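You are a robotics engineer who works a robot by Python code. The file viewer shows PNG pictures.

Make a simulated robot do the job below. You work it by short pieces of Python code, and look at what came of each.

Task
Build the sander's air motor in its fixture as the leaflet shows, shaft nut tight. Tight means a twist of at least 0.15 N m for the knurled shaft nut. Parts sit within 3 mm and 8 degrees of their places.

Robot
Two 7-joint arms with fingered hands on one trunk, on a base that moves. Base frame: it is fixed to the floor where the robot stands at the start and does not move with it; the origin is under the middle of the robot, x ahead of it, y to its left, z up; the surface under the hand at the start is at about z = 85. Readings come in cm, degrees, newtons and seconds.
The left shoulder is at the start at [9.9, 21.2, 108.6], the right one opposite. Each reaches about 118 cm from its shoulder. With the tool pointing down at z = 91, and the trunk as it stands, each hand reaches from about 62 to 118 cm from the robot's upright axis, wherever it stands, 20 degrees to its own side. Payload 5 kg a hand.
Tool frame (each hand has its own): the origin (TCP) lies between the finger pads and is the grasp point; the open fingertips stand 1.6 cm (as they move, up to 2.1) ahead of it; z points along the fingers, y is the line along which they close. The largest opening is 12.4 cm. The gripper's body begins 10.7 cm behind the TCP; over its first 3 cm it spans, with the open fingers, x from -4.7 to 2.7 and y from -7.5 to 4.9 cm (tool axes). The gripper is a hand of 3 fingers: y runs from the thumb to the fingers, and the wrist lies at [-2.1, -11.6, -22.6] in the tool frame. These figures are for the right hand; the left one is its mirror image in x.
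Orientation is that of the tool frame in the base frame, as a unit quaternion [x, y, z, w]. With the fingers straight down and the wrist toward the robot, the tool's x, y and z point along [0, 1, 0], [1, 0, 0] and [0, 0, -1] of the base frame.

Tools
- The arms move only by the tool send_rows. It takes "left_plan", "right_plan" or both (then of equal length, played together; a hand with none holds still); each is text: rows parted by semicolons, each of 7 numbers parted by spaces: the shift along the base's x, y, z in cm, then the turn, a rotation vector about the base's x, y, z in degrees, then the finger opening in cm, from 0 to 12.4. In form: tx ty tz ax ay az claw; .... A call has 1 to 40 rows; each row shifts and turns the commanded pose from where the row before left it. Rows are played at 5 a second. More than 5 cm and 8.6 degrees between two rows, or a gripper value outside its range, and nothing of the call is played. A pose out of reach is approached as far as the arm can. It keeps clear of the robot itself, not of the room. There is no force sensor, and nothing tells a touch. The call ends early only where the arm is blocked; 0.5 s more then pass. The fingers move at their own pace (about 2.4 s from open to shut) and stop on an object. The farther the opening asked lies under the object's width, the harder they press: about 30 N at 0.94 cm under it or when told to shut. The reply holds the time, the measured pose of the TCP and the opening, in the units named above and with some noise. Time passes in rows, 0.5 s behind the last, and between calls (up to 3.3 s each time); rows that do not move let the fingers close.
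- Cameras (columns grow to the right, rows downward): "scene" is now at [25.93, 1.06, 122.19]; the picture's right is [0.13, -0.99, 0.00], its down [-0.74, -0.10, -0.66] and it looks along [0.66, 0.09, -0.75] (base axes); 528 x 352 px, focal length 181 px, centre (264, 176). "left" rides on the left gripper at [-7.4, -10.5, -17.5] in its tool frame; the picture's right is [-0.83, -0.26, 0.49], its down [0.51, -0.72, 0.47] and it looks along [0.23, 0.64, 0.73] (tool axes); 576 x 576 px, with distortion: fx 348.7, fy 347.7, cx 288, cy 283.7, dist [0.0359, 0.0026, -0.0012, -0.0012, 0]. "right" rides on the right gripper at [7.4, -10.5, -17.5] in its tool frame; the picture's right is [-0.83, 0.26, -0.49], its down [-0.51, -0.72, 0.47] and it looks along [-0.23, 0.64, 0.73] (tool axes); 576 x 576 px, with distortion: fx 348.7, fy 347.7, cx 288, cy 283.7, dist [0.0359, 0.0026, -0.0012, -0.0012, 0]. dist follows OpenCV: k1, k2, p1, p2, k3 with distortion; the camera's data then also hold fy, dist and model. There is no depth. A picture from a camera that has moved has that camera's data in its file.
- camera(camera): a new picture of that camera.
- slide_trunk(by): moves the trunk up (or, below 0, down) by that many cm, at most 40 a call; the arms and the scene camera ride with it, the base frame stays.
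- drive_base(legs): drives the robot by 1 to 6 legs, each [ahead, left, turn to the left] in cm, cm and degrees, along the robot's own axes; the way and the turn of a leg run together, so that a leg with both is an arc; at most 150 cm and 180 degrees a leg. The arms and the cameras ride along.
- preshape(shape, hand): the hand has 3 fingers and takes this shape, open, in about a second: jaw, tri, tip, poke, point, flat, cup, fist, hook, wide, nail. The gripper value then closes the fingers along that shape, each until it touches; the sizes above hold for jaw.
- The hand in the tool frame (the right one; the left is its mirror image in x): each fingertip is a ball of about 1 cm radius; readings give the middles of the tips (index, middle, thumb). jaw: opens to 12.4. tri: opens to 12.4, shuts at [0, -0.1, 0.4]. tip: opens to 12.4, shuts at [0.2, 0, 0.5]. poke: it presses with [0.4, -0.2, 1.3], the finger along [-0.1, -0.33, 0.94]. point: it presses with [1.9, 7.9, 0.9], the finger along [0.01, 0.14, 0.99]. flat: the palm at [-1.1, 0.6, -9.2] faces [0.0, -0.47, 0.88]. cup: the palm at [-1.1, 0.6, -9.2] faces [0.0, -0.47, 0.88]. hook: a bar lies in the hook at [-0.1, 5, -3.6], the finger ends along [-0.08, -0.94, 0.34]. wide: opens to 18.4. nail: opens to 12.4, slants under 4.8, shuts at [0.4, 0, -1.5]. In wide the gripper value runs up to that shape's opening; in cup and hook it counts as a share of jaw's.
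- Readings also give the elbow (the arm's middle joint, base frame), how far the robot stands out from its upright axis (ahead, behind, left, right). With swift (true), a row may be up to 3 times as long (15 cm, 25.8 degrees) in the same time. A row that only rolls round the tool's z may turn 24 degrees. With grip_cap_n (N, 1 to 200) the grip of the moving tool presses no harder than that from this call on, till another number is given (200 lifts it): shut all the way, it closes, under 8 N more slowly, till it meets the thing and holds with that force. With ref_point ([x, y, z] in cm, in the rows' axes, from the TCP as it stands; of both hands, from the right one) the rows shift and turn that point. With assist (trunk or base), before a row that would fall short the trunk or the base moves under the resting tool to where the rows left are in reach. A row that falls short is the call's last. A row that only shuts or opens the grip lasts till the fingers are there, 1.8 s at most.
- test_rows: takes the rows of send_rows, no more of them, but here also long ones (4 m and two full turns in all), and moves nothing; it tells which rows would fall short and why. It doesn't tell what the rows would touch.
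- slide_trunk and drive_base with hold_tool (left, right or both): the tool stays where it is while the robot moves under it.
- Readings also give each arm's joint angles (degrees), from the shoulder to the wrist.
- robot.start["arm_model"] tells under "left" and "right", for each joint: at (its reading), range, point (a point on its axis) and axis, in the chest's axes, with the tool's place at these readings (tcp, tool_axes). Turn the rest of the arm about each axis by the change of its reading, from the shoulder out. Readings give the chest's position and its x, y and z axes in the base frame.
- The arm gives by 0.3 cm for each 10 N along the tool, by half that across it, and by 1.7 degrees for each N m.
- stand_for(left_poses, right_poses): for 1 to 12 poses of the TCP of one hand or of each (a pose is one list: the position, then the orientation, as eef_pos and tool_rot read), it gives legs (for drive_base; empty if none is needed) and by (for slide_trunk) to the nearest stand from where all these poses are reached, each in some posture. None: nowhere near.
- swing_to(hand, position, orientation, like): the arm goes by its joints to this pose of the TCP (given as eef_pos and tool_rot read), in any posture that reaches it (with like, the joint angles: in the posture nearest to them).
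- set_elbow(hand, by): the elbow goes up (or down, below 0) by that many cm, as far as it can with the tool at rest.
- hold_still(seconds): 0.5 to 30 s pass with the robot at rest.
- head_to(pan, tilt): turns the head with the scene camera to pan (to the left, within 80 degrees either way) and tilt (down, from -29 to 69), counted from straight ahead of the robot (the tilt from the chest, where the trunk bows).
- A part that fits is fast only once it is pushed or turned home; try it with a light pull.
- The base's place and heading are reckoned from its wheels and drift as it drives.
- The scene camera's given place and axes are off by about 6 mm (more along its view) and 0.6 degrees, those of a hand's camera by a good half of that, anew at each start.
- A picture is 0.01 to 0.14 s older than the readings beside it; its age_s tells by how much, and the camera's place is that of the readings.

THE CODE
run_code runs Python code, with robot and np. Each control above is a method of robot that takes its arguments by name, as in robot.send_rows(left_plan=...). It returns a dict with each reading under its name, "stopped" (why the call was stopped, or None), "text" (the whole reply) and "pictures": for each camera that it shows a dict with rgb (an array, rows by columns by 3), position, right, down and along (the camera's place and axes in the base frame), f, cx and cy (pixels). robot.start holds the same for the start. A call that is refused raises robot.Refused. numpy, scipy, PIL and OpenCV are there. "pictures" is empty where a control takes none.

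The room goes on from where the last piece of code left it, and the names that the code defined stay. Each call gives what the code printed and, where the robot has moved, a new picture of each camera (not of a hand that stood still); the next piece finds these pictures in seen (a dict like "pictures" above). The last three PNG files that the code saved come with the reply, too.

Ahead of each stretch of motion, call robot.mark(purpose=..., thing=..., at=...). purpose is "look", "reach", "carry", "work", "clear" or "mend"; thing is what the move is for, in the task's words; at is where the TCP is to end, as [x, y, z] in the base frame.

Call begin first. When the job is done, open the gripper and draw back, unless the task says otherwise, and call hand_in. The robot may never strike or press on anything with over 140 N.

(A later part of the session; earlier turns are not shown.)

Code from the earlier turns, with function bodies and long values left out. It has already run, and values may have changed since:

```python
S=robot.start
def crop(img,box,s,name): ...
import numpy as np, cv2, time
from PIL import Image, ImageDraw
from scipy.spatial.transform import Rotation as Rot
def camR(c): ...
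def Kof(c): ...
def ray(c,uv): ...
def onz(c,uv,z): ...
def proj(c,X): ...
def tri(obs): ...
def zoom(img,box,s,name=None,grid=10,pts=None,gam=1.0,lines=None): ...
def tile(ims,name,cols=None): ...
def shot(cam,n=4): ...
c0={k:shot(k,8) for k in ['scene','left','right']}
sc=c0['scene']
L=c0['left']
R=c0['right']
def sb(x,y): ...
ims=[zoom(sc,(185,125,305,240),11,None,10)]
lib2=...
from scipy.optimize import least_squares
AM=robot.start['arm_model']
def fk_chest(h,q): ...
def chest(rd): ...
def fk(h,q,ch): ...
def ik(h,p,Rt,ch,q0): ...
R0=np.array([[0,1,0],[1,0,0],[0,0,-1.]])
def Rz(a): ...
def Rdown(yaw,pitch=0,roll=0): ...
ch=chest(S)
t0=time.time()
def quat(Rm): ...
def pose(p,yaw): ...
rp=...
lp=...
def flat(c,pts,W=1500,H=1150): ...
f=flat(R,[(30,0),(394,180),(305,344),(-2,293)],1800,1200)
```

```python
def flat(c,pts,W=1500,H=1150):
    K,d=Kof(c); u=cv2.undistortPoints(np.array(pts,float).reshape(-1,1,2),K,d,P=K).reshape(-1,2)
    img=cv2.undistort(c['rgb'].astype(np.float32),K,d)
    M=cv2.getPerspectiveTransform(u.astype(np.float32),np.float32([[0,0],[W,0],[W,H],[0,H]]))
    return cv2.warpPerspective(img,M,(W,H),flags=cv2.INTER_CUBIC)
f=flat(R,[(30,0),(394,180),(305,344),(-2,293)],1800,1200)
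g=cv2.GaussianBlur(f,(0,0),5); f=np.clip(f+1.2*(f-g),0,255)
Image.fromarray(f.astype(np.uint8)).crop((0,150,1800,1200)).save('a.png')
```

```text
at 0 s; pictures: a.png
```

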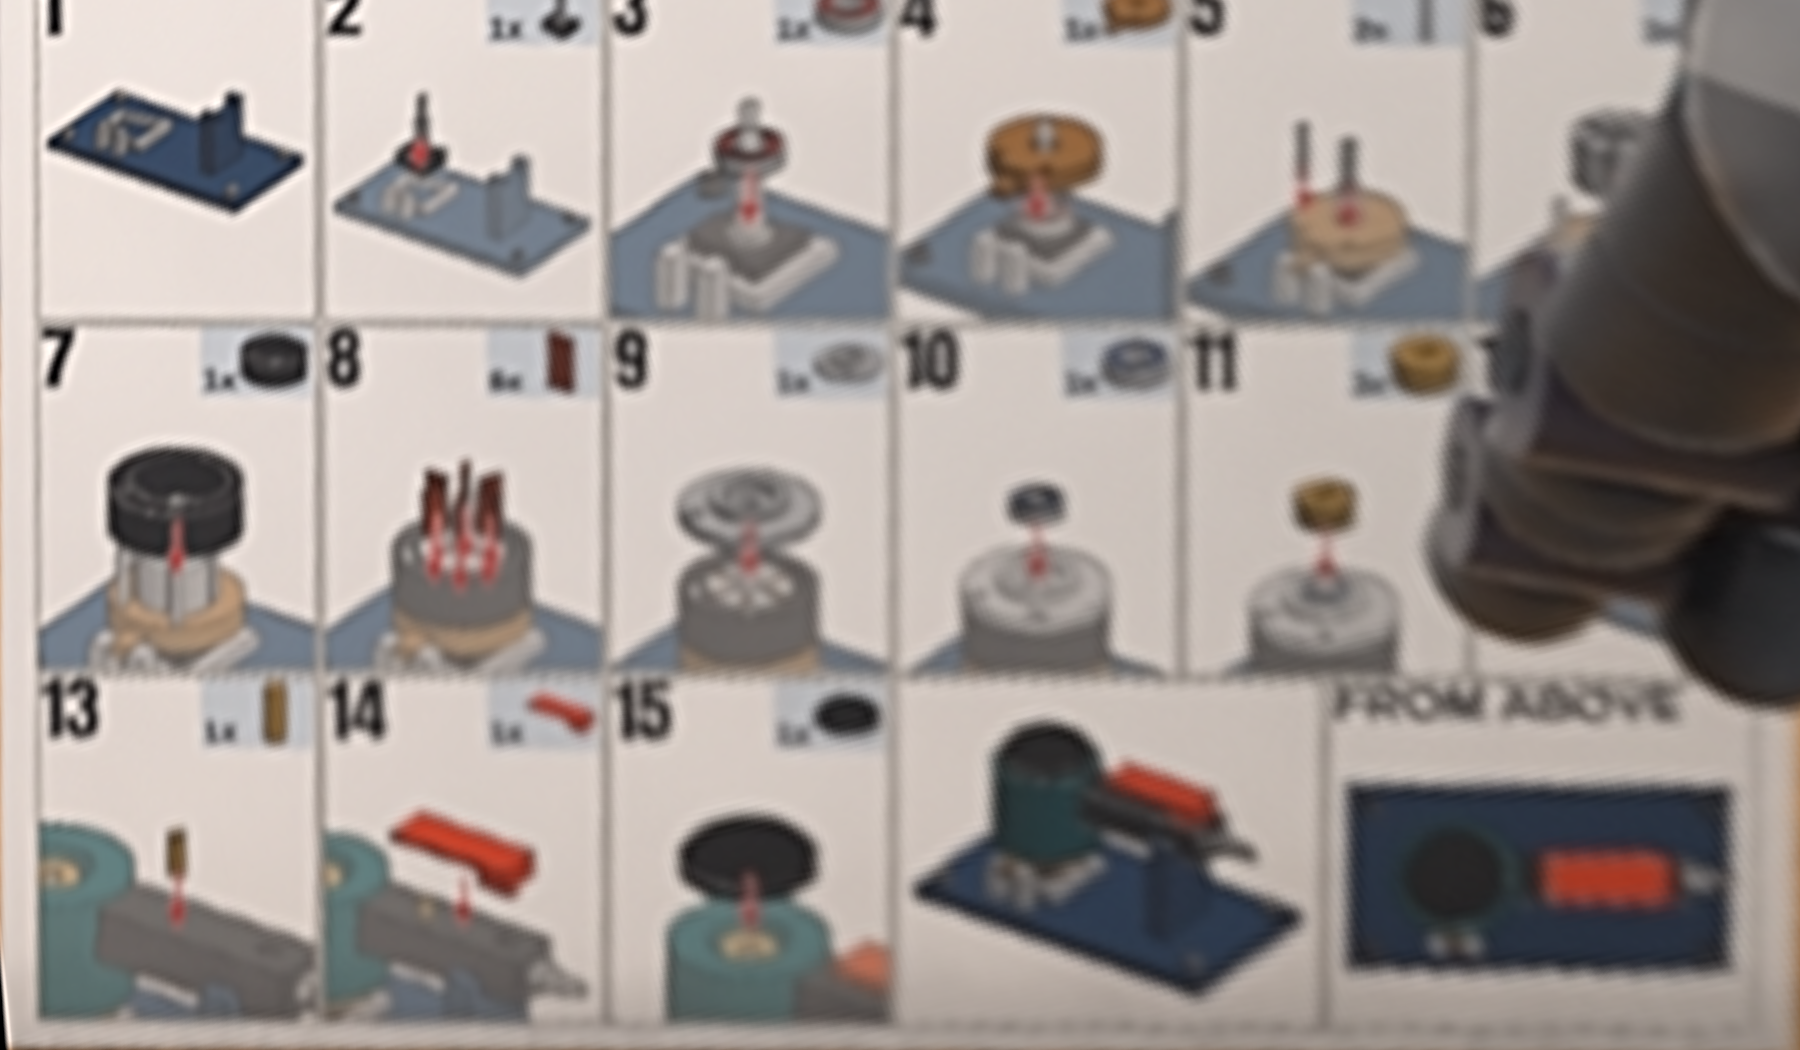

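```python
robot.mark(purpose='reach',thing='shaft',at=[66,-7,115.5])
r=robot.drive_base(legs=[[-16,-15.5,20]])
print(r['text'])
```

```text
t: 2.1
left_eef_pos: [26.33, 38.91, 116.54]
left_tool_rot: [0.574, 0.819, 0.0, 0.001]
left_gripper_width: 12.37
left_shape: jaw
left_fingertips: [[-0.88, 7.1, 0.44], [1.62, 7.1, 0.48], [0.01, -7.25, 0.11]]
left_joint angles: [104.3, 66.9, -15.3, 121.8, 81.6, -115.2, 39.2]
left_elbow: [-8.03, 52.83, 104.37]
right_eef_pos: [65.37, -7.07, 115.39]
right_tool_rot: [0.574, 0.819, -0.001, 0.0]
right_gripper_width: 12.36
right_shape: jaw
right_fingertips: [[0.87, 7.07, 0.47], [-1.64, 7.14, 0.51], [0.06, -7.19, 0.22]]
right_joint angles: [118.2, 32.6, -39.2, 101.9, 55.1, -115.2, 44.3]
right_elbow: [50.19, -42.93, 105.73]
trunk travel left (down, up): [-27.5, 28.9]
robot x, y, heading: [-13.56, -18.15, 19.7]
stands out: [87.5, 29.7, 74.3, 54.5]
chest position: [-5.67, -15.19, 109.82]
chest axes: [[0.7588, 0.2742, -0.5909], [-0.3402, 0.9404, -0.0005], [0.5555, 0.2014, 0.8068]]
head pan, tilt: [7.4, 48.6]
at 2 s; pictures: scene, right, left
```

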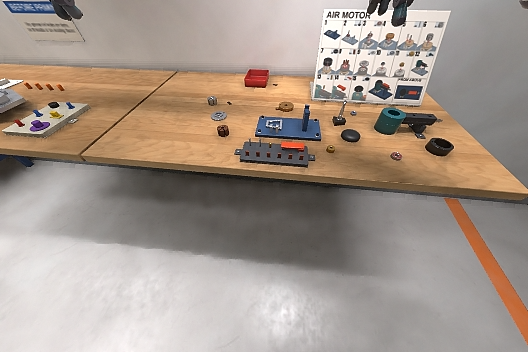

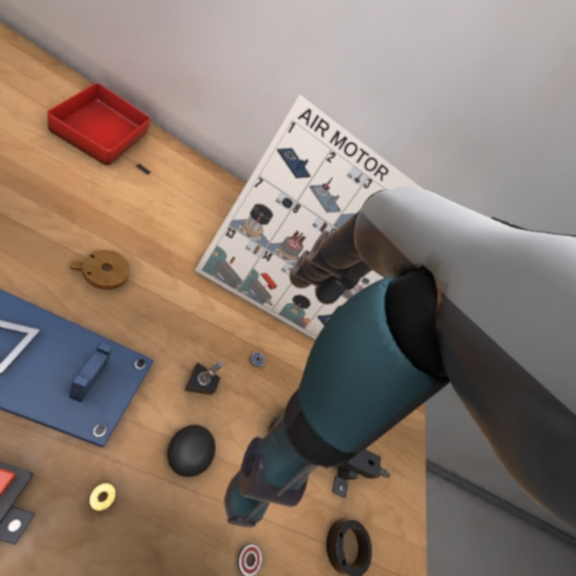

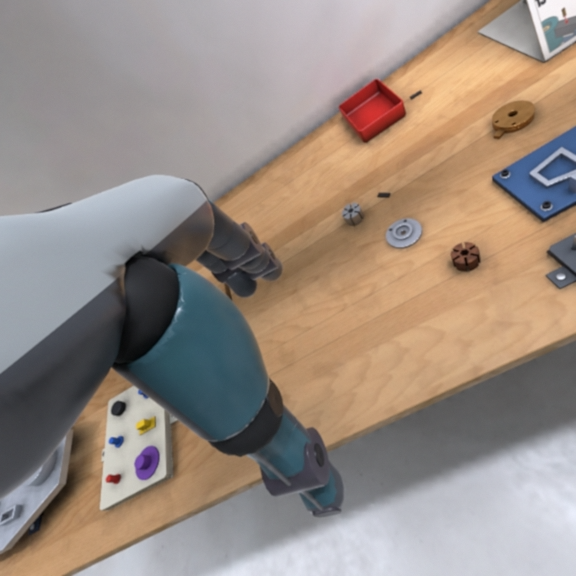

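```python
lib3=r'''
import pickle
def shot(cam,n=4):
    rs=[robot.camera(camera=cam) for i in range(n)]
    cs=[r['pictures'][cam] for r in rs]
    c=dict(cs[-1]); c['rgb']=np.mean([x['rgb'].astype(np.float32) for x in cs],0)
    for k in ['position','right','down','along']: c[k]=np.mean([x[k] for x in cs],0)
    c['cam']=cam
    return c
TH=20.0
def ortho(c,ctr,half,z,res=0.02,th=None):
    th=TH if th is None else th
    hu,hv=(half,half) if np.isscalar(half) else half
    u=np.array([np.cos(np.radians(th)),np.sin(np.radians(th))]);v=np.array([-u[1],u[0]])
    nu=int(round(2*hu/res));nv=int(round(2*hv/res))
    J,I=np.meshgrid(np.arange(nv),np.arange(nu))
    XY=np.array(ctr[:2])+(hu-I[...,None]*res)*u+(hv-J[...,None]*res)*v
    X=np.concatenate([XY,np.full(I.shape+(1,),z)],-1).reshape(-1,3)
    uv=proj(c,X).reshape(nu,nv,2).astype(np.float32)
    o=cv2.remap(np.asarray(c['rgb'],np.float32),uv[...,0],uv[...,1],cv2.INTER_CUBIC)
    return o
def oimg(c,ctr,half,z,res=0.02,th=None,gam=1.0,circles=(),polys=(),tick=1.0,sharp=0):
    o=ortho(c,ctr,half,z,res,th)
    if sharp:
        g=cv2.GaussianBlur(o,(0,0),0.09/res); o=o+sharp*(o-g)
    o=255*(np.clip(o,0,255)/255)**gam
    im=Image.fromarray(o.astype(np.uint8));D=ImageDraw.Draw(im)
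    hu,hv=(half,half) if np.isscalar(half) else half
    th=TH if th is None else th
    u=np.array([np.cos(np.radians(th)),np.sin(np.radians(th))]);v=np.array([-u[1],u[0]])
    f=lambda p:((hv-(np.array(p[:2])-ctr[:2])@v)/res,(hu-(np.array(p[:2])-ctr[:2])@u)/res)
    if tick:
        for k in np.arange(-int(hv/tick),int(hv/tick)+1)*tick:
            X=(hv-k)/res; D.line([(X,0),(X,8)],fill=(255,255,0));D.text((X+2,6),'%g'%k,fill=(255,255,0))
        for k in np.arange(-int(hu/tick),int(hu/tick)+1)*tick:
            Y=(hu-k)/res; D.line([(0,Y),(8,Y)],fill=(255,255,0));D.text((10,Y-5),'%g'%k,fill=(255,255,0))
    for p,r in circles:
        X,Y=f(p);D.ellipse([X-r/res,Y-r/res,X+r/res,Y+r/res],outline=(0,255,0))
    for P_ in polys:
        D.line([f(p) for p in list(P_)+[P_[0]]],fill=(0,255,0))
    return im
def uvw(du,dv,dz=0): return Rz(TH)@np.array([du,dv,dz],float)
'''
open('lib3.py','w').write(lib3); exec(lib3)
c1={k:shot(k,6) for k in ['scene','left','right']}
RD=r
for k in c1: print(k,c1[k]['position'],c1[k]['along'])
tile([oimg(c1['right'],np.array([66,0.]),(22,30),85.3,0.08,tick=5),oimg(c0['right'],np.array([66,0.]),(22,30),85.3,0.08,tick=5),oimg(c1['left'],np.array([62,20.]),(22,30),85.3,0.08,tick=5),oimg(c0['left'],np.array([62,20.]),(22,30),85.3,0.08,tick=5)],'a.png',2)
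```

```text
scene [ 10.61  -8.24 122.16] [ 0.59  0.3  -0.75]
left [ 18.94  28.49 134.02] [ 0.52  0.44 -0.73]
right [ 52.96  -3.91 132.82] [ 0.68 -0.   -0.73]
at 2 s; pictures: a.png
```

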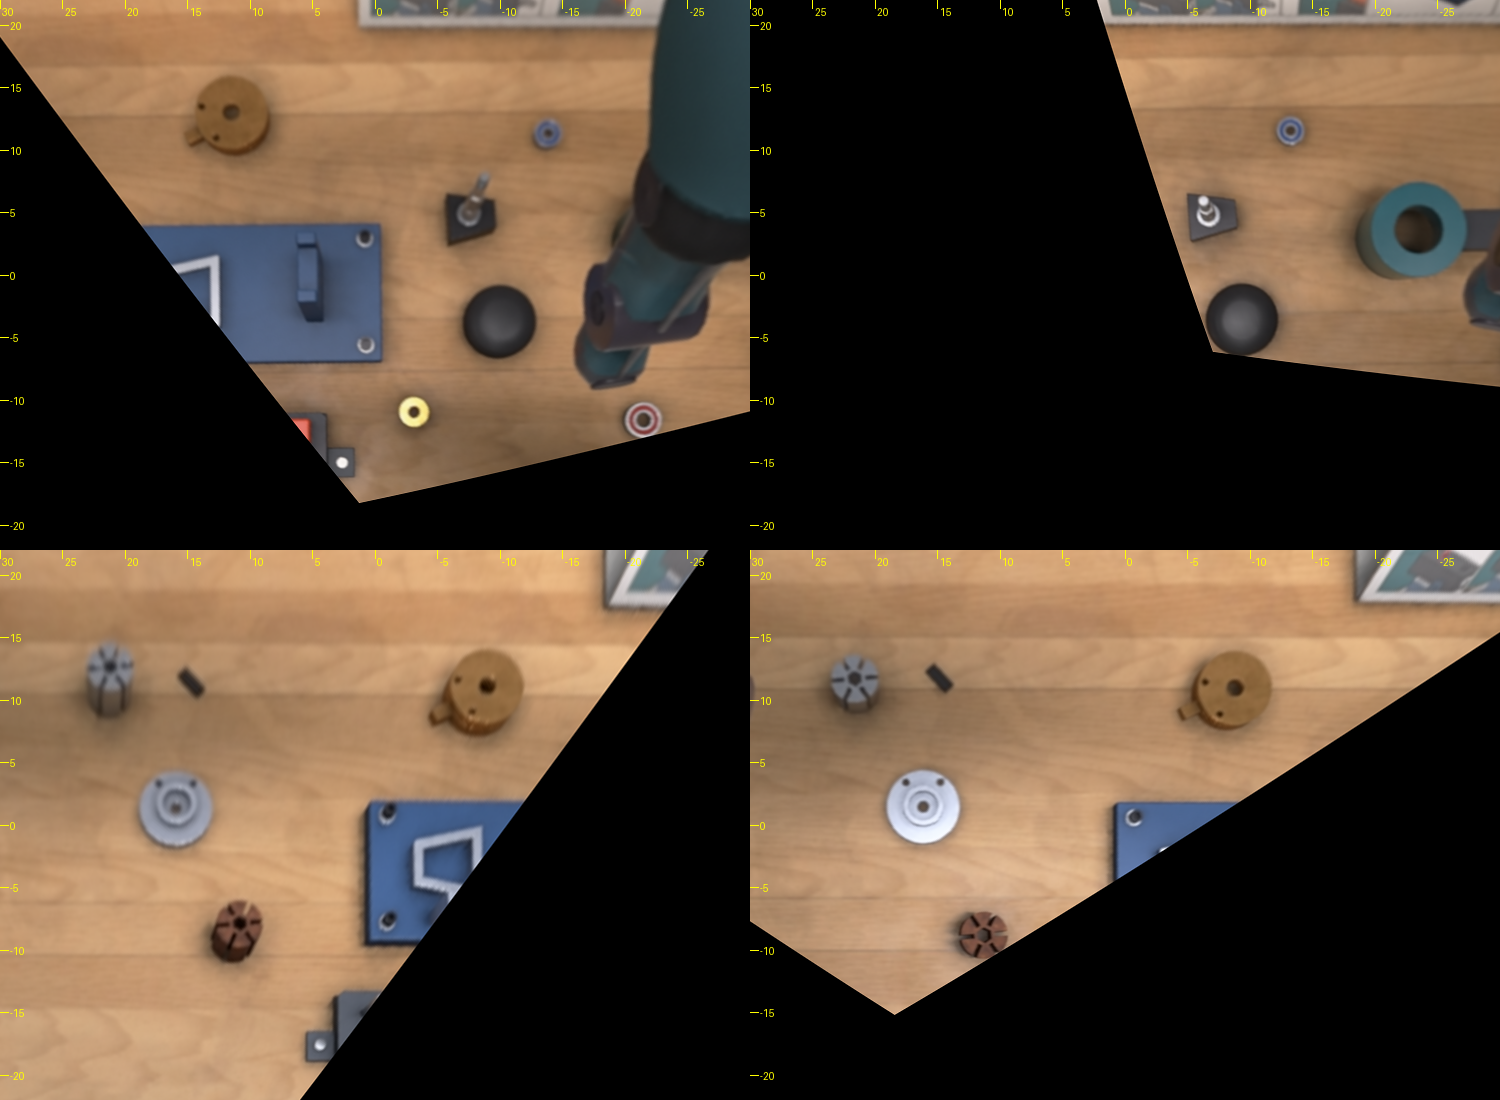

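```python
lib4=r'''
TH=0.0
RW=Rz(-20.0)   # base -> work frame
def toW(c):
    c=dict(c)
    if c.get('W'): return c
    for k in ['position','right','down','along']: c[k]=RW@np.array(c[k],float)
    c['W']=True; return c
def meas(rd,h): return RW@np.array(rd[h+'_eef_pos']),RW@Rot.from_quat(rd[h+'_tool_rot']).as_matrix()
def ypr(Rm):
    # inverse of Rdown
    A=Rm@R0.T
    y,p,r_=Rot.from_matrix(A).as_euler('ZYX',degrees=True); return np.array([y,p,r_])
def Rh(yaw,pitch=0,roll=0): return Rot.from_euler('ZYX',[yaw,pitch,roll],degrees=True).as_matrix()@R0
class St: pass
def path(h,wps,v=4.0,w=8.0,start=None,smooth=True,n=None,roll_w=None):
    # wps: list of (pos or None, ypr tuple or None, grip or None); returns dense list of poses
    p,e,g=start or (st.p[h],st.e[h],st.g[h])
    K=[np.r_[p,e,g]]
    for a,b,c in wps:
        k=K[-1].copy()
        if a is not None: k[:3]=a
        if b is not None: k[3:6]=(list(np.atleast_1d(b))+[0,0])[:3]
        if c is not None: k[6]=c
        K.append(k)
    K=np.array(K)
    T=[max(np.linalg.norm(b[:3]-a[:3])/v,np.linalg.norm(b[3:6]-a[3:6])/w,abs(b[6]-a[6])/1.5*0,1e-3) for a,b in zip(K[:-1],K[1:])]
    T=np.r_[0,np.cumsum(T)]
    N=n or max(1,int(np.ceil(T[-1]*(1.0 if not smooth else 1.0)+(1.5 if smooth and T[-1]>1.5 else 0))))
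    s=np.linspace(0,1,N+1)
    if smooth and N>3:
        vel=np.ones(N); vel[0]=vel[-1]=0.45; vel[1]=vel[-2]=0.85
        s=np.r_[0,np.cumsum(vel)]/vel.sum()
    D=np.stack([np.interp(s*T[-1],T,K[:,j]) for j in range(7)],1)
    return D
def rows_of(D):
    out=[]
    for a,b in zip(D[:-1],D[1:]):
        t=RW.T@(b[:3]-a[:3]); rv=RW.T@Rot.from_matrix(Rh(*b[3:6])@Rh(*a[3:6]).T).as_rotvec(degrees=True)
        out.append(' '.join('%.4f'%x for x in np.r_[t,rv])+' %.3f'%b[6])
    return '; '.join(out)
def show(h):
    p,Rm=meas(st.rd,h); e=Rot.from_matrix(Rm@Rh(*st.e[h]).T).as_rotvec(degrees=True)
    print(h,'cmd',st.p[h],st.e[h],'g%.2f'%st.g[h],'| dp',p-st.p[h],'dr',e,'w',st.rd[h+'_gripper_width'],'q',st.rd[h+'_joint angles'],'tips',st.rd[h+'_fingertips'])
def play(Ds,quiet=False,**kw):
    N=max(len(D) for D in Ds.values())
    Ds={h:np.vstack([D]+[D[-1:]]*(N-len(D))) for h,D in Ds.items()}
    for i in range(0,N-1,40):
        r=robot.send_rows(**{h+'_plan':rows_of(D[i:i+41]) for h,D in Ds.items()},**kw)
        st.rd=r; st.log.append({k:v for k,v in r.items() if k!='pictures'})
        for h,D in Ds.items():
            k=D[i:i+41][-1]; st.p[h]=k[:3].copy();st.e[h]=k[3:6].copy();st.g[h]=k[6]
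        if r['stopped']:
            print('STOPPED',r['stopped']); print(r['text']); break
    if not quiet:
        print('t',r['t'],'chest',r['chest position'])
        for h in Ds: show(h)
    return r
def test(Ds,**kw):
    N=max(len(D) for D in Ds.values())
    Ds={h:np.vstack([D]+[D[-1:]]*(N-len(D))) for h,D in Ds.items()}
    r=robot.test_rows(**{h+'_plan':rows_of(D) for h,D in Ds.items()},**kw); return r['text']
def go(h,wps,quiet=False,kw={},**k): return play({h:path(h,wps,**k)},quiet,**kw)
def mark(purpose,thing,at): robot.mark(purpose=purpose,thing=thing,at=[round(float(x),1) for x in RW.T@np.array(at,float)])
def snap(cam,n=4,tag=None):
    c=toW(shot(cam,n)); c['tag']=tag; c['t']=st.rd['t']
    if cam!='scene':
        c['tp'],c['tR']=meas(st.rd,cam); c['cp']=st.p[cam].copy(); c['ce']=st.e[cam].copy(); c['tips']=np.array(st.rd[cam+'_fingertips']); c['q']=st.rd[cam+'_joint angles']
    c['id']=len(st.pics); st.pics.append(c); return c
'''
open('lib4.py','w').write(lib4); exec(lib4)
st=St(); st.rd=RD; st.log=[]; st.pics=[]; st.p={};st.e={};st.g={}
for h in ['left','right']:
    p,Rm=meas(RD,h); st.p[h]=p; st.e[h]=np.array([ypr(Rm)[0],0,0]); st.g[h]=12.4; print(h,p,ypr(Rm))
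c0={k:toW(v) for k,v in c0.items()}; c1={k:toW(v) for k,v in c1.items()}
print(RD['right_eef_pos'],RD['right_tool_rot'])
for y0,y1 in [(-50,133),(-90,93),(140,-37),(100,-77)]:
    D=path('right',[((66.7,-30.1,102),y0,4),((66.7,-30.1,91),y0,4),((66.7,-30.1,97),y0,4),((62.7,-7.4,100),y1,4),((62.7,-7.4,92),y1,4)],v=10,w=15,smooth=False,n=38)
    print(y0,y1,test({'right':D}))
```

```text
left [ 38.05  27.56 116.54] [-0.05 -0.07 -0.09]
right [ 59.01 -29.   115.39] [-0.05  0.09 -0.07]
[65.37, -7.07, 115.39] [0.574, 0.819, -0.001, 0.0]
-50 133 every row is in reach
right fingertips at the last pose, as now bent (base frame): [[54.6, 16.9, 91.7], [55.6, 19.1, 91.6], [67.7, 11.2, 91.9]]
-90 93 every row is in reach
right fingertips at the last pose, as now bent (base frame): [[57.9, 20.5, 91.5], [60.1, 21.6, 91.4], [64.3, 7.7, 91.7]]
140 -37 every row is in reach
right fingertips at the last pose, as now bent (base frame): [[68.4, 13.1, 91.7], [67.8, 10.7, 91.6], [54.5, 16.5, 91.9]]
100 -77 every row is in reach
right fingertips at the last pose, as now bent (base frame): [[66.0, 8.8, 91.6], [63.9, 7.3, 91.5], [57.5, 20.3, 91.8]]
at 2 s; pictures: scene
```

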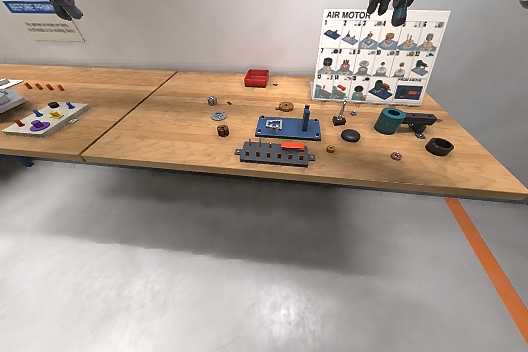

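```python
for i in range(3):
    r=robot.hold_still(seconds=0.5); c=robot.camera(camera='right')['pictures']['right']
    print(r['right_eef_pos'],r['right_tool_rot'],r['right_joint angles'],r['chest position'],'|',list(c['position']),list(c['along']),list(c['right']))
st.rd=r
lib5=r'''
def orth(M):
    u,s,vt=np.linalg.svd(np.array(M,float)); return u@vt
MNT={'left':(np.array([-7.4,-10.5,-17.5]),orth([[-0.83,-0.26,0.49],[0.51,-0.72,0.47],[0.23,0.64,0.73]])),
     'right':(np.array([7.4,-10.5,-17.5]),orth([[-0.83,0.26,-0.49],[-0.51,-0.72,0.47],[-0.23,0.64,0.73]]))}
def vcam(h,p,e):
    Rm=Rh(*e); A=MNT[h][1]@Rm.T
    return dict(position=np.array(p)+Rm@MNT[h][0],right=A[0],down=A[1],along=A[2],f=348.7,fy=347.7,cx=288,cy=283.7,dist=np.array([0.0359,0.0026,-0.0012,-0.0012,0]))
def obs_pose(h,T,az,el,dist,px,roll=0):
    d=np.array([np.cos(np.radians(el))*np.cos(np.radians(az)),np.cos(np.radians(el))*np.sin(np.radians(az)),-np.sin(np.radians(el))])
    dt=MNT[h][1].T@np.array([(px[0]-288)/348.7,(px[1]-283.7)/347.7,1]);dt/=np.linalg.norm(dt)
    sx=Rz(az)@np.array([0,1.,0])
    Rm=Rot.align_vectors([d,sx],[dt,[1,0,0]],weights=[1e4,1])[0].as_matrix()
    Rm=Rot.from_rotvec(d*np.radians(roll)).as_matrix()@Rm
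    p=np.array(T)-dist*d-Rm@MNT[h][0]
    return p,ypr(Rm)
'''
open('lib5.py','w').write(lib5); exec(lib5)
F=np.array([62.7,-7.4,0])
for az,el,dist,px,ro in [(-70,38,28,(440,330),0),(-60,38,28,(440,330),0),(-60,38,27,(440,330),15),(-60,38,27,(440,330),-15)]:
    p,e=obs_pose('left',F+[0,0,90],az,el,dist,px,ro); Rm=Rh(*e)
    print(az,el,p,e,'thumb',p+Rm@[0,-3,0],'wrist',p+Rm@[2.1,-11.6,-22.6],'cam',p+Rm@MNT['left'][0])
    print(test({'left':path('left',[(p,e,3)])}))
```

```text
[65.25, -7.26, 115.45] [0.574, 0.819, 0.0, 0.0] [118.2, 32.6, -39.2, 101.9, 55.1, -115.2, 44.3] [-5.73, -15.4, 109.79] | [np.float64(52.75), np.float64(-3.89), np.float64(132.88)] [np.float64(0.6805), np.float64(0.0003), np.float64(-0.7327)] [np.float64(0.5295), np.float64(-0.6915), np.float64(0.4915)]
[65.23, -7.28, 115.47] [0.574, 0.819, 0.0, 0.0] [118.2, 32.6, -39.2, 101.9, 55.1, -115.2, 44.3] [-5.75, -15.42, 109.79] | [np.float64(52.73), np.float64(-3.92), np.float64(132.89)] [np.float64(0.6805), np.float64(0.0003), np.float64(-0.7327)] [np.float64(0.5294), np.float64(-0.6915), np.float64(0.4915)]
[65.22, -7.28, 115.47] [0.574, 0.819, 0.0, 0.0] [118.3, 32.6, -39.2, 101.9, 55.1, -115.2, 44.3] [-5.75, -15.43, 109.79] | [np.float64(52.72), np.float64(-3.92), np.float64(132.9)] [np.float64(0.6806), np.float64(0.0004), np.float64(-0.7326)] [np.float64(0.5294), np.float64(-0.6915), np.float64(0.4915)]
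-70 38 [69.1   0.02 97.27] [-68.52 -28.9    2.32] thumb [68.14  2.46 95.82] wrist [ 62.47  20.1  111.51] cam [ 55.15  13.33 107.24]
every row is in reach
left fingertips at the last pose, as now bent (base frame): [[68.4, 18.0, 100.4], [70.3, 19.7, 100.4], [60.7, 28.1, 93.7]]
-60 38 [67.72  1.02 97.27] [-58.52 -28.9    2.32] thumb [66.35  3.26 95.82] wrist [ 57.7   19.64 111.51] cam [ 51.67  11.71 107.24]
every row is in reach
left fingertips at the last pose, as now bent (base frame): [[67.7, 19.2, 100.4], [69.2, 21.2, 100.4], [58.3, 27.8, 93.7]]
-60 38 [67.89 -1.3  98.32] [-74.12 -27.6   15.65] thumb [67.16  1.26 96.93] wrist [ 58.32  17.42 112.74] cam [ 52.06  11.03 106.62]
every row is in reach
left fingertips at the last pose, as now bent (base frame): [[67.4, 16.0, 101.2], [69.2, 17.7, 101.7], [60.5, 26.9, 94.9]]
-60 38 [67.77  1.78 94.83] [-43.04 -27.   -10.88] thumb [65.82  3.61 93.47] wrist [ 57.3   20.21 108.99] cam [ 52.06  11.03 106.62]
every row is in reach
left fingertips at the last pose, as now bent (base frame): [[68.5, 21.3, 98.0], [69.7, 23.4, 97.5], [57.1, 27.1, 91.5]]
at 4 s; pictures: scene
```

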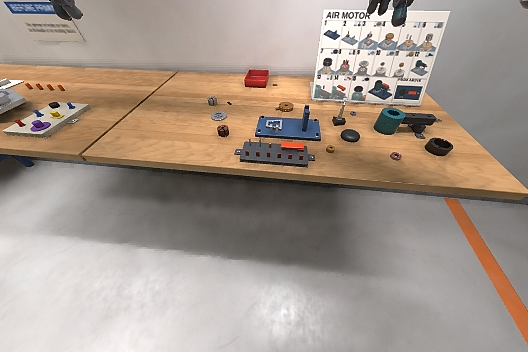

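```python
mark('reach','shaft',(66.7,-30.1,100))
r=robot.preshape(shape='tri',hand='right'); st.rd=r; print(r['right_fingertips'],r['right_gripper_width'])
for h in ['left','right']:
    p,Rm=meas(r,h); st.p[h]=p; st.e[h]=np.array([ypr(Rm)[0],0,0]); print(p,ypr(Rm))
snap('right',4,'s0');snap('left',4,'s0')
pL,eL=obs_pose('left',F+[0,0,89],-60,38,30,(470,330),0); print(pL,eL)
mL=(st.p['left']+pL)/2+[0,0,2]; 
Dl=path('left',[(mL,eL/2,10)],n=8); Dr=path('right',[((63.5,-29.7,107.5),-30,8)],n=8)
print(test({'left':Dl,'right':Dr}))
play({'left':Dl,'right':Dr})
snap('right',4,'s1');snap('left',4,'s1')
Dl=path('left',[(pL,eL,7.5)],n=8); Dr=path('right',[((66.6,-30.2,99),-60,4)],n=8)
play({'left':Dl,'right':Dr})
snap('right',4,'s2');snap('left',4,'s2')
tile([Image.fromarray(c['rgb'].astype(np.uint8)) for c in st.pics[2:4]],'a.png')
```

```text
[[1.19, 7.16, 0.39], [-1.22, 7.21, 0.46], [0.06, -7.19, 0.22]] 12.22
[ 37.63  27.52 116.81] [-0.05 -0.07 -0.09]
[ 58.8  -29.15 115.47] [-0.05  0.    0.  ]
[67.9   3.07 98.43] [-57.13 -30.88   4.88]
every row is in reach
left fingertips at the last pose, as now bent (base frame): [[51.3, 30.5, 110.9], [51.7, 33.0, 110.9], [37.8, 33.5, 107.3]]
right fingertips at the last pose, as now bent (base frame): [[77.1, -6.2, 107.1], [76.8, -8.6, 107.0], [62.8, -4.9, 107.3]]
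t 6.6 chest [-5.69, -15.34, 109.78]
left cmd [ 52.76  15.29 109.62] [-28.57 -15.44   2.44] g10.00 | dp [ 0.2  -0.12 -0.3 ] dr [0.1  0.01 0.23] w 9.99 q [98.9, 59.7, -27.9, 118.1, 74.3, -81.2, 17.8] tips [[-0.85, 5.88, 0.52], [1.56, 5.84, 0.54], [-0.02, -6.14, 0.4]]
right cmd [ 63.5 -29.7 107.5] [-30.   0.   0.] g8.00 | dp [-0.01  0.22  0.03] dr [-0.04  0.11 -0.14] w 7.78 q [129.2, 37.1, -67.5, 98.3, 56.5, -110.5, 77.6] tips [[1.17, 4.68, 0.48], [-1.26, 4.86, 0.49], [-0.03, -4.77, 0.44]]
t 9.3 chest [-5.77, -15.42, 110.01]
left cmd [67.9   3.07 98.43] [-57.13 -30.88   4.88] g7.50 | dp [ 0.26 -0.23 -0.18] dr [ 0.11 -0.16  0.19] w 7.56 q [89.7, 41.4, -30.5, 96.4, 84.7, -58.1, -24.7] tips [[-0.84, 4.7, 0.48], [1.55, 4.7, 0.49], [0.0, -4.77, 0.49]]
right cmd [ 66.6 -30.2  99. ] [-60.   0.   0.] g4.00 | dp [0.18 0.02 0.07] dr [-0.26  0.32 -0.2 ] w 4.04 q [139.3, 32.0, -93.8, 89.0, 66.6, -109.0, 110.0] tips [[1.2, 2.95, 0.45], [-1.2, 3.06, 0.52], [0.03, -3.06, 0.29]]
at 9 s; pictures: scene, right, left, a.png
```

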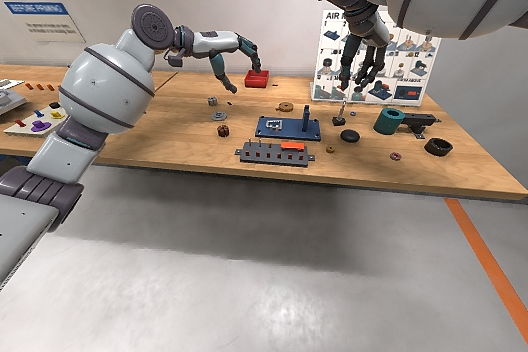

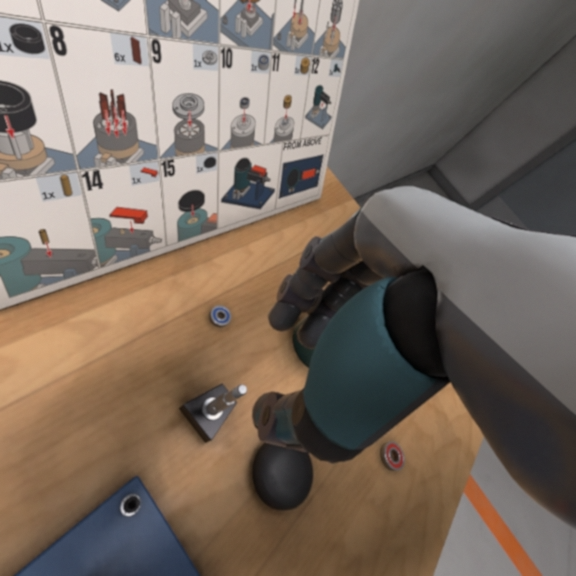

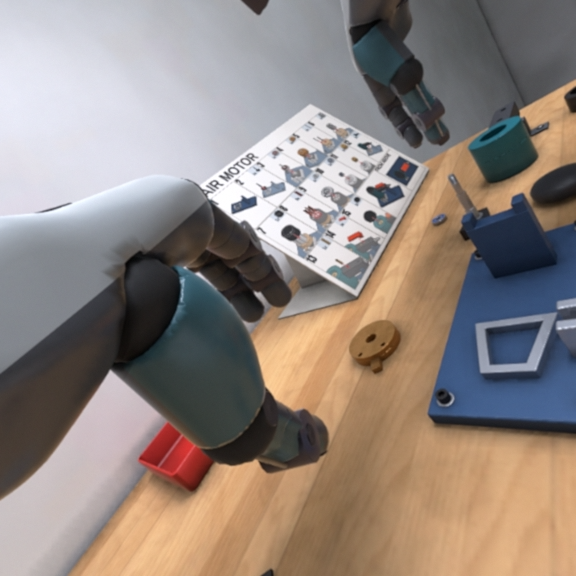

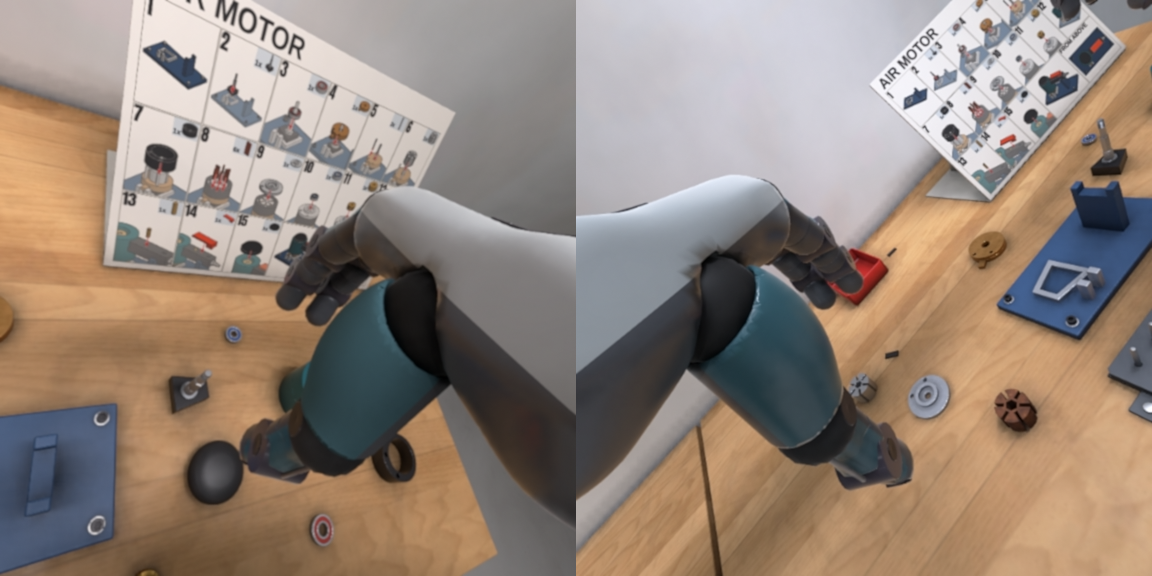

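```python
lib6=r'''
from scipy.sparse import lil_matrix
if not hasattr(st,'cal'): st.cal={'left':np.zeros(6),'right':np.zeros(6),'scene':np.zeros(6)}
def cor(c,cal=None,ex=None):
    k=(cal or st.cal)[c['cam']]
    A=camR(c); d=dict(c)
    d['position']=np.array(c['position'])+A.T@k[:3]
    A2=Rot.from_rotvec(np.radians(k[3:6])).as_matrix()@A
    if ex is None: ex=c.get('ex')
    if ex is not None:
        d['position']=d['position']+ex[:3]; A2=A2@Rot.from_rotvec(np.radians(ex[3:6])).as_matrix().T
    d['right'],d['down'],d['along']=A2; return d
HM=np.zeros((576,576),np.uint8)
cv2.fillPoly(HM,[np.array([(576,222),(480,205),(410,176),(370,186),(345,220),(305,235),(262,310),(262,375),(240,395),(215,500),(225,532),(300,520),(350,472),(450,400),(470,460),(576,545)])],1)
def handmask(cam): return HM if cam=='right' else HM[:,::-1]
def gray(c):
    if 'gray' not in c: c['gray']=np.log(np.asarray(c['rgb'],np.float32).mean(2)+20)
    return c['gray']
def patch(c,X,a,b,half,res):
    n=int(round(half/res)); g=np.arange(-n,n+1)*res
    P=X+g[None,:,None]*a+g[:,None,None]*b
    if (X-c['position'])@c['along']<8: return None
    uv=proj(c,P.reshape(-1,3)).reshape(2*n+1,2*n+1,2).astype(np.float32)
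    if uv.min()<2 or uv.max()>573: return None
    iu=uv[::4,::4].astype(int)
    if handmask(c['cam'])[iu[...,1],iu[...,0]].any(): return None
    return cv2.remap(c['gray'],uv[...,0],uv[...,1],cv2.INTER_LINEAR)
def bp(p,res,lo=0.12,hi=0.6): return cv2.GaussianBlur(p,(0,0),lo/res)-cv2.GaussianBlur(p,(0,0),hi/res)
def nccshift(T,I,res):
    m=cv2.matchTemplate(I,T,cv2.TM_CCOEFF_NORMED); _,mx,_,(x,y)=cv2.minMaxLoc(m)
    if x<1 or y<1 or x>m.shape[1]-2 or y>m.shape[0]-2: return None
    w=m[y-1:y+2,x-1:x+2].astype(float)
    g=np.array([w[1,2]-w[1,0],w[2,1]-w[0,1]])/2
    H=np.array([[w[1,2]+w[1,0]-2*w[1,1],(w[2,2]+w[0,0]-w[0,2]-w[2,0])/4],[0,w[2,1]+w[0,1]-2*w[1,1]]]);H[1,0]=H[0,1]
    ev=np.linalg.eigvalsh(-H)
    if ev[0]<=1e-5: return None
    d=-np.linalg.solve(H,g)
    if abs(d).max()>1.2: return None
    c=(m.shape[0]-1)/2
    return (np.array([x,y])+d-c)*res,mx,-H/res**2
def track(pics,cands,srch=0.9,thr=0.8):
    out=[]
    cs=[]
    for c in pics: gray(c); cs.append(cor(c))
    for X,a,b,half,res,kind in cands:
        nrm=np.cross(a,b); L=[]
        for i,c in enumerate(cs):
            d=X-c['position'];r=np.linalg.norm(d);q=abs(d@nrm)/r
            if q<0.35 or r>75: continue
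            p=patch(c,X,a,b,half+srch,res)
            if p is not None: L.append((r/q**.7,i,bp(p,res)))
        if len(L)<2: continue
        L.sort(key=lambda x:x[0]); k=int(round((half+srch)/res))-int(round(half/res)); T=L[0][2][k:-k,k:-k]
        obs=[(L[0][1],proj(cs[L[0][1]],X)[0],np.eye(2)/0.15)]
        for _,i,I in L[1:]:
            s=nccshift(T,I,res)
            if s is None or s[1]<thr: continue
            Y=X+s[0][0]*a+s[0][1]*b; uv=proj(cs[i],[Y,Y+.1*a,Y+.1*b]); J=np.stack([uv[1]-uv[0],uv[2]-uv[0]],1)/.1
            C=np.linalg.inv(s[2])*(1.01-s[1])*0.08; C=J@C@J.T+np.eye(2)*0.15**2
            obs.append((i,uv[0],np.linalg.cholesky(np.linalg.inv(C)).T))
        if len(obs)>=2: out.append(dict(X=X.copy(),obs=obs,kind=kind))
    return out
def ba(pics,lm,sp=0.03,sr=0.03,free=(),extra=None):
    nP=len(pics);nL=len(lm)
    by=[[] for _ in pics]
    for j,l in enumerate(lm):
        for i,uv,W in l['obs']: by[i].append((j,uv,W))
    by=[(np.array([o[0] for o in b],int),np.array([o[1] for o in b]),np.array([o[2] for o in b])) for b in by]
    tb=np.array([j for j,l in enumerate(lm) if l['kind']=='t'],int)
    x0=np.r_[st.cal['left'],st.cal['right'],st.zt,0,0,np.zeros(6*nP),np.array([l['X'] for l in lm]).ravel()]
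    o1=15;o2=15+6*nP
    sg=np.array([[0.5,.5,.5,.3,.3,.3] if i in free else [sp]*3+[sr]*3 for i in range(nP)]).ravel()
    def f(x):
        cal={'left':x[:6],'right':x[6:12]};X=x[o2:].reshape(-1,3);r=[]
        for i,c in enumerate(pics):
            js,uv,W=by[i]
            if len(js)==0: continue
            e=np.einsum('nij,nj->ni',W,proj(cor(c,cal,x[o1+6*i:o1+6*i+6]),X[js])-uv)
            n2=(e**2).sum(1,keepdims=True)+1e-12; e=e*np.sqrt(np.log1p(n2/4)*4/n2)
            r.append(e.ravel())
        r.append((X[tb,2]-x[12]-x[13]*(X[tb,0]-62)/100-x[14]*(X[tb,1]+7)/100)/0.02)
        r.append(x[:12]/np.tile([.3,.3,.3,.4,.4,.4],2)); r.append(x[13:15]/0.2); r.append(x[o1:o2]/sg)
        return np.concatenate(r)
    m=len(f(x0));Sp=lil_matrix((m,len(x0)),dtype=int);k=0
    for i,c in enumerate(pics):
        o=0 if c['cam']=='left' else 6
        for j in by[i][0]:
            Sp[k:k+2,o:o+6]=1;Sp[k:k+2,o1+6*i:o1+6*i+6]=1;Sp[k:k+2,o2+3*j:o2+3*j+3]=1;k+=2
    nobs=k
    for j in tb: Sp[k,12:15]=1;Sp[k,o2+3*j:o2+3*j+3]=1;k+=1
    for j in list(range(12))+[13,14]+list(range(o1,o2)): Sp[k,j]=1;k+=1
    from scipy.optimize._numdiff import approx_derivative, group_columns
    from scipy.sparse.linalg import spsolve, splu
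    import scipy.sparse as sps
    Sp=Sp.tocsr();gr=group_columns(Sp);x=x0
    for it in range(12):
        r=f(x);J=approx_derivative(f,x,method='2-point',abs_step=1e-5,f0=r,sparsity=(Sp,gr)).tocsr()
        H=(J.T@J+1e-3*sps.eye(len(x))).tocsc();dx=-spsolve(H,J.T@r)
        a=1.
        while (f(x+a*dx)**2).sum()>(r**2).sum() and a>.02: a/=2
        x=x+a*dx
    r=f(x);lu=splu(H);sd=np.sqrt([lu.solve(np.eye(1,len(x),i)[0])[i] for i in range(15)])
    print('lm',nL,'table',len(tb),'obs',nobs//2,'rms',np.sqrt((r[:nobs]**2).mean()).round(2))
    print('L',x[:6].round(3),'R',x[6:12].round(3),'zt',x[12:15].round(3));print('sd',sd.round(3))
    return x[:15],x[o1:o2].reshape(-1,6),x[o2:].reshape(-1,3)
'''
open('lib6.py','w').write(lib6); exec(lib6)
st.zt=85.3
for c in list(c0.values())+list(c1.values()): pass
# leaflet plane from corner triangulation
p=st.pics
A,e1=tri([(p[0],(300,94)),(p[5],(310,104))]); B,e2=tri([(p[2],(104,265)),(p[5],(357,299))]); C,e3=tri([(p[4],(324,199)),(p[5],(428,169))])
print(A,e1,B,e2,C,e3)
def mkc(A,B,C):
    a=(C-B)/np.linalg.norm(C-B);b=(A-B)-(A-B)@a*a;Hh=np.linalg.norm(b);b/=Hh
    cs=[(B+s*a+t*b,a,b,1.8,0.06,'l') for s in np.arange(3.5,np.linalg.norm(C-B)-2,3.6) for t in np.arange(3.5,Hh-2,3.6)]
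    cs+=[(np.array([u,v,st.zt]),np.array([1.,0,0]),np.array([0,1.,0]),1.8,0.06,'t') for u in np.arange(42,84,3.) for v in np.arange(-60,35,3.)]
    return cs
t0=time.time()
pics=st.pics+[c0['left'],c0['right']]
lm=track(pics,mkc(A,B,C),1.0,0.75); print(time.time()-t0)
x,ex,X=ba(pics,lm,free=(6,7)); print(ex.round(2)); print(time.time()-t0)
```

```text
[ 76.09 -23.02 114.5 ] [5.71, 5.71] [ 82.38 -20.92  85.3 ] [0.44, 0.44] [ 81.53 -61.19  86.29] [0.42, 0.42]
Traceback (most recent call last):
  File "code13", line 122, in <module>
    lm=track(pics,mkc(A,B,C),1.0,0.75); print(time.time()-t0)
KeyError: 'cam'
at 9 s; pictures: none, as the robot has not moved
```

```python
for k in c0: c0[k]['cam']=k
A,e1=tri([(p[0],(300,94)),(p[3],(293,84))]); print(A,e1)
t0=time.time()
pics=st.pics+[c0['left'],c0['right']]
B[2]=C[2]=85.8; B[0]=C[0]=82
lm=track(pics,mkc(A,B,C),1.0,0.75); print(time.time()-t0)
x,ex,X=ba(pics,lm,free=(6,7)); print(ex.round(2)); print(time.time()-t0)
```

```text
[ 96.82 -21.04 111.65] [0.38, 0.38]
4.621119260787964
lm 207 table 150 obs 638 rms 0.75
L [ 0.23  0.06  0.24  0.09 -0.22  0.32] R [ 0.26 -0.32 -0.01 -0.08 -0.06 -0.49] zt [84.98 -0.14 -0.19]
sd [0.15 0.1  0.08 0.1  0.07 0.07 0.08 0.11 0.13 0.08 0.09 0.1  0.15 0.15 0.12]
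[[ 0.02 -0.02 -0.02 -0.02 -0.01 -0.01]
 [-0.01  0.04  0.    0.04  0.01  0.01]
 [-0.01  0.05  0.02  0.03 -0.    0.01]
 [-0.01 -0.07 -0.02 -0.04  0.02  0.01]
 [-0.   -0.02  0.   -0.01 -0.   -0.  ]
 [ 0.02  0.02  0.01  0.   -0.01 -0.03]
 [-0.14 -0.31  0.03  0.11  0.02 -0.04]
 [-0.29 -0.4   0.02  0.04  0.06 -0.01]]
5.896159648895264
at 9 s; pictures: none, as the robot has not moved
```

```python
def setcal(x): st.cal['left']=x[:6].copy();st.cal['right']=x[6:12].copy();st.zt=x[12]
setcal(x)
for i in (6,7): pics[i]['ex']=ex[i]
Xl=X[[j for j,l in enumerate(lm) if l['kind']=='l']]; m=Xl.mean(0); n=np.linalg.svd(Xl-m)[2][2]
A,B,C=[q-((q-m)@n)*n for q in (A,B,C)]; LEAF=(A,B,C); print(LEAF)
lm=track(pics,mkc(*LEAF),0.5,0.8)
x,ex,X=ba(pics,lm,free=(6,7)); setcal(x)
for i in (6,7): pics[i]['ex']=ex[i]
print(ex.round(2))
p=st.pics
SH=np.array([66.5,-30.3])
ims=[oimg(cor(c),SH,3.5,86.0,0.015,gam=.7) for c in (c0['right'],p[2],p[4])]+[oimg(cor(c),F[:2]+[-1.5,0],3.5,86.8,0.015,gam=.8) for c in (p[1],p[3],p[5])]
tile(ims,'a.png',3)
tile([zoom(p[4],(170,370,260,450),7),zoom(p[5],(440,165,510,245),7)],'b.png')
```

```text
(array([ 97.4 , -21.04, 111.32]), array([ 82.51, -20.92,  85.51]), array([ 82.25, -61.19,  85.66]))
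lm 209 table 151 obs 686 rms 0.74
L [ 0.25  0.08  0.24  0.15 -0.23  0.35] R [ 0.18 -0.27  0.04 -0.13 -0.12 -0.47] zt [84.9  -0.23 -0.07]
sd [0.15 0.1  0.08 0.09 0.07 0.07 0.08 0.11 0.12 0.07 0.08 0.09 0.15 0.14 0.1 ]
[[ 0.02 -0.03 -0.03 -0.02 -0.   -0.01]
 [-0.01  0.04  0.01  0.04  0.    0.01]
 [-0.01  0.05  0.02  0.03 -0.01 -0.  ]
 [-0.01 -0.06 -0.02 -0.05  0.02  0.  ]
 [-0.   -0.02  0.01 -0.   -0.    0.01]
 [ 0.01  0.01  0.01  0.01 -0.01 -0.01]
 [-0.2  -0.36 -0.    0.16 -0.07 -0.01]
 [-0.41 -0.21  0.02 -0.18 -0.07 -0.1 ]]
at 9 s; pictures: a.png, b.png
```

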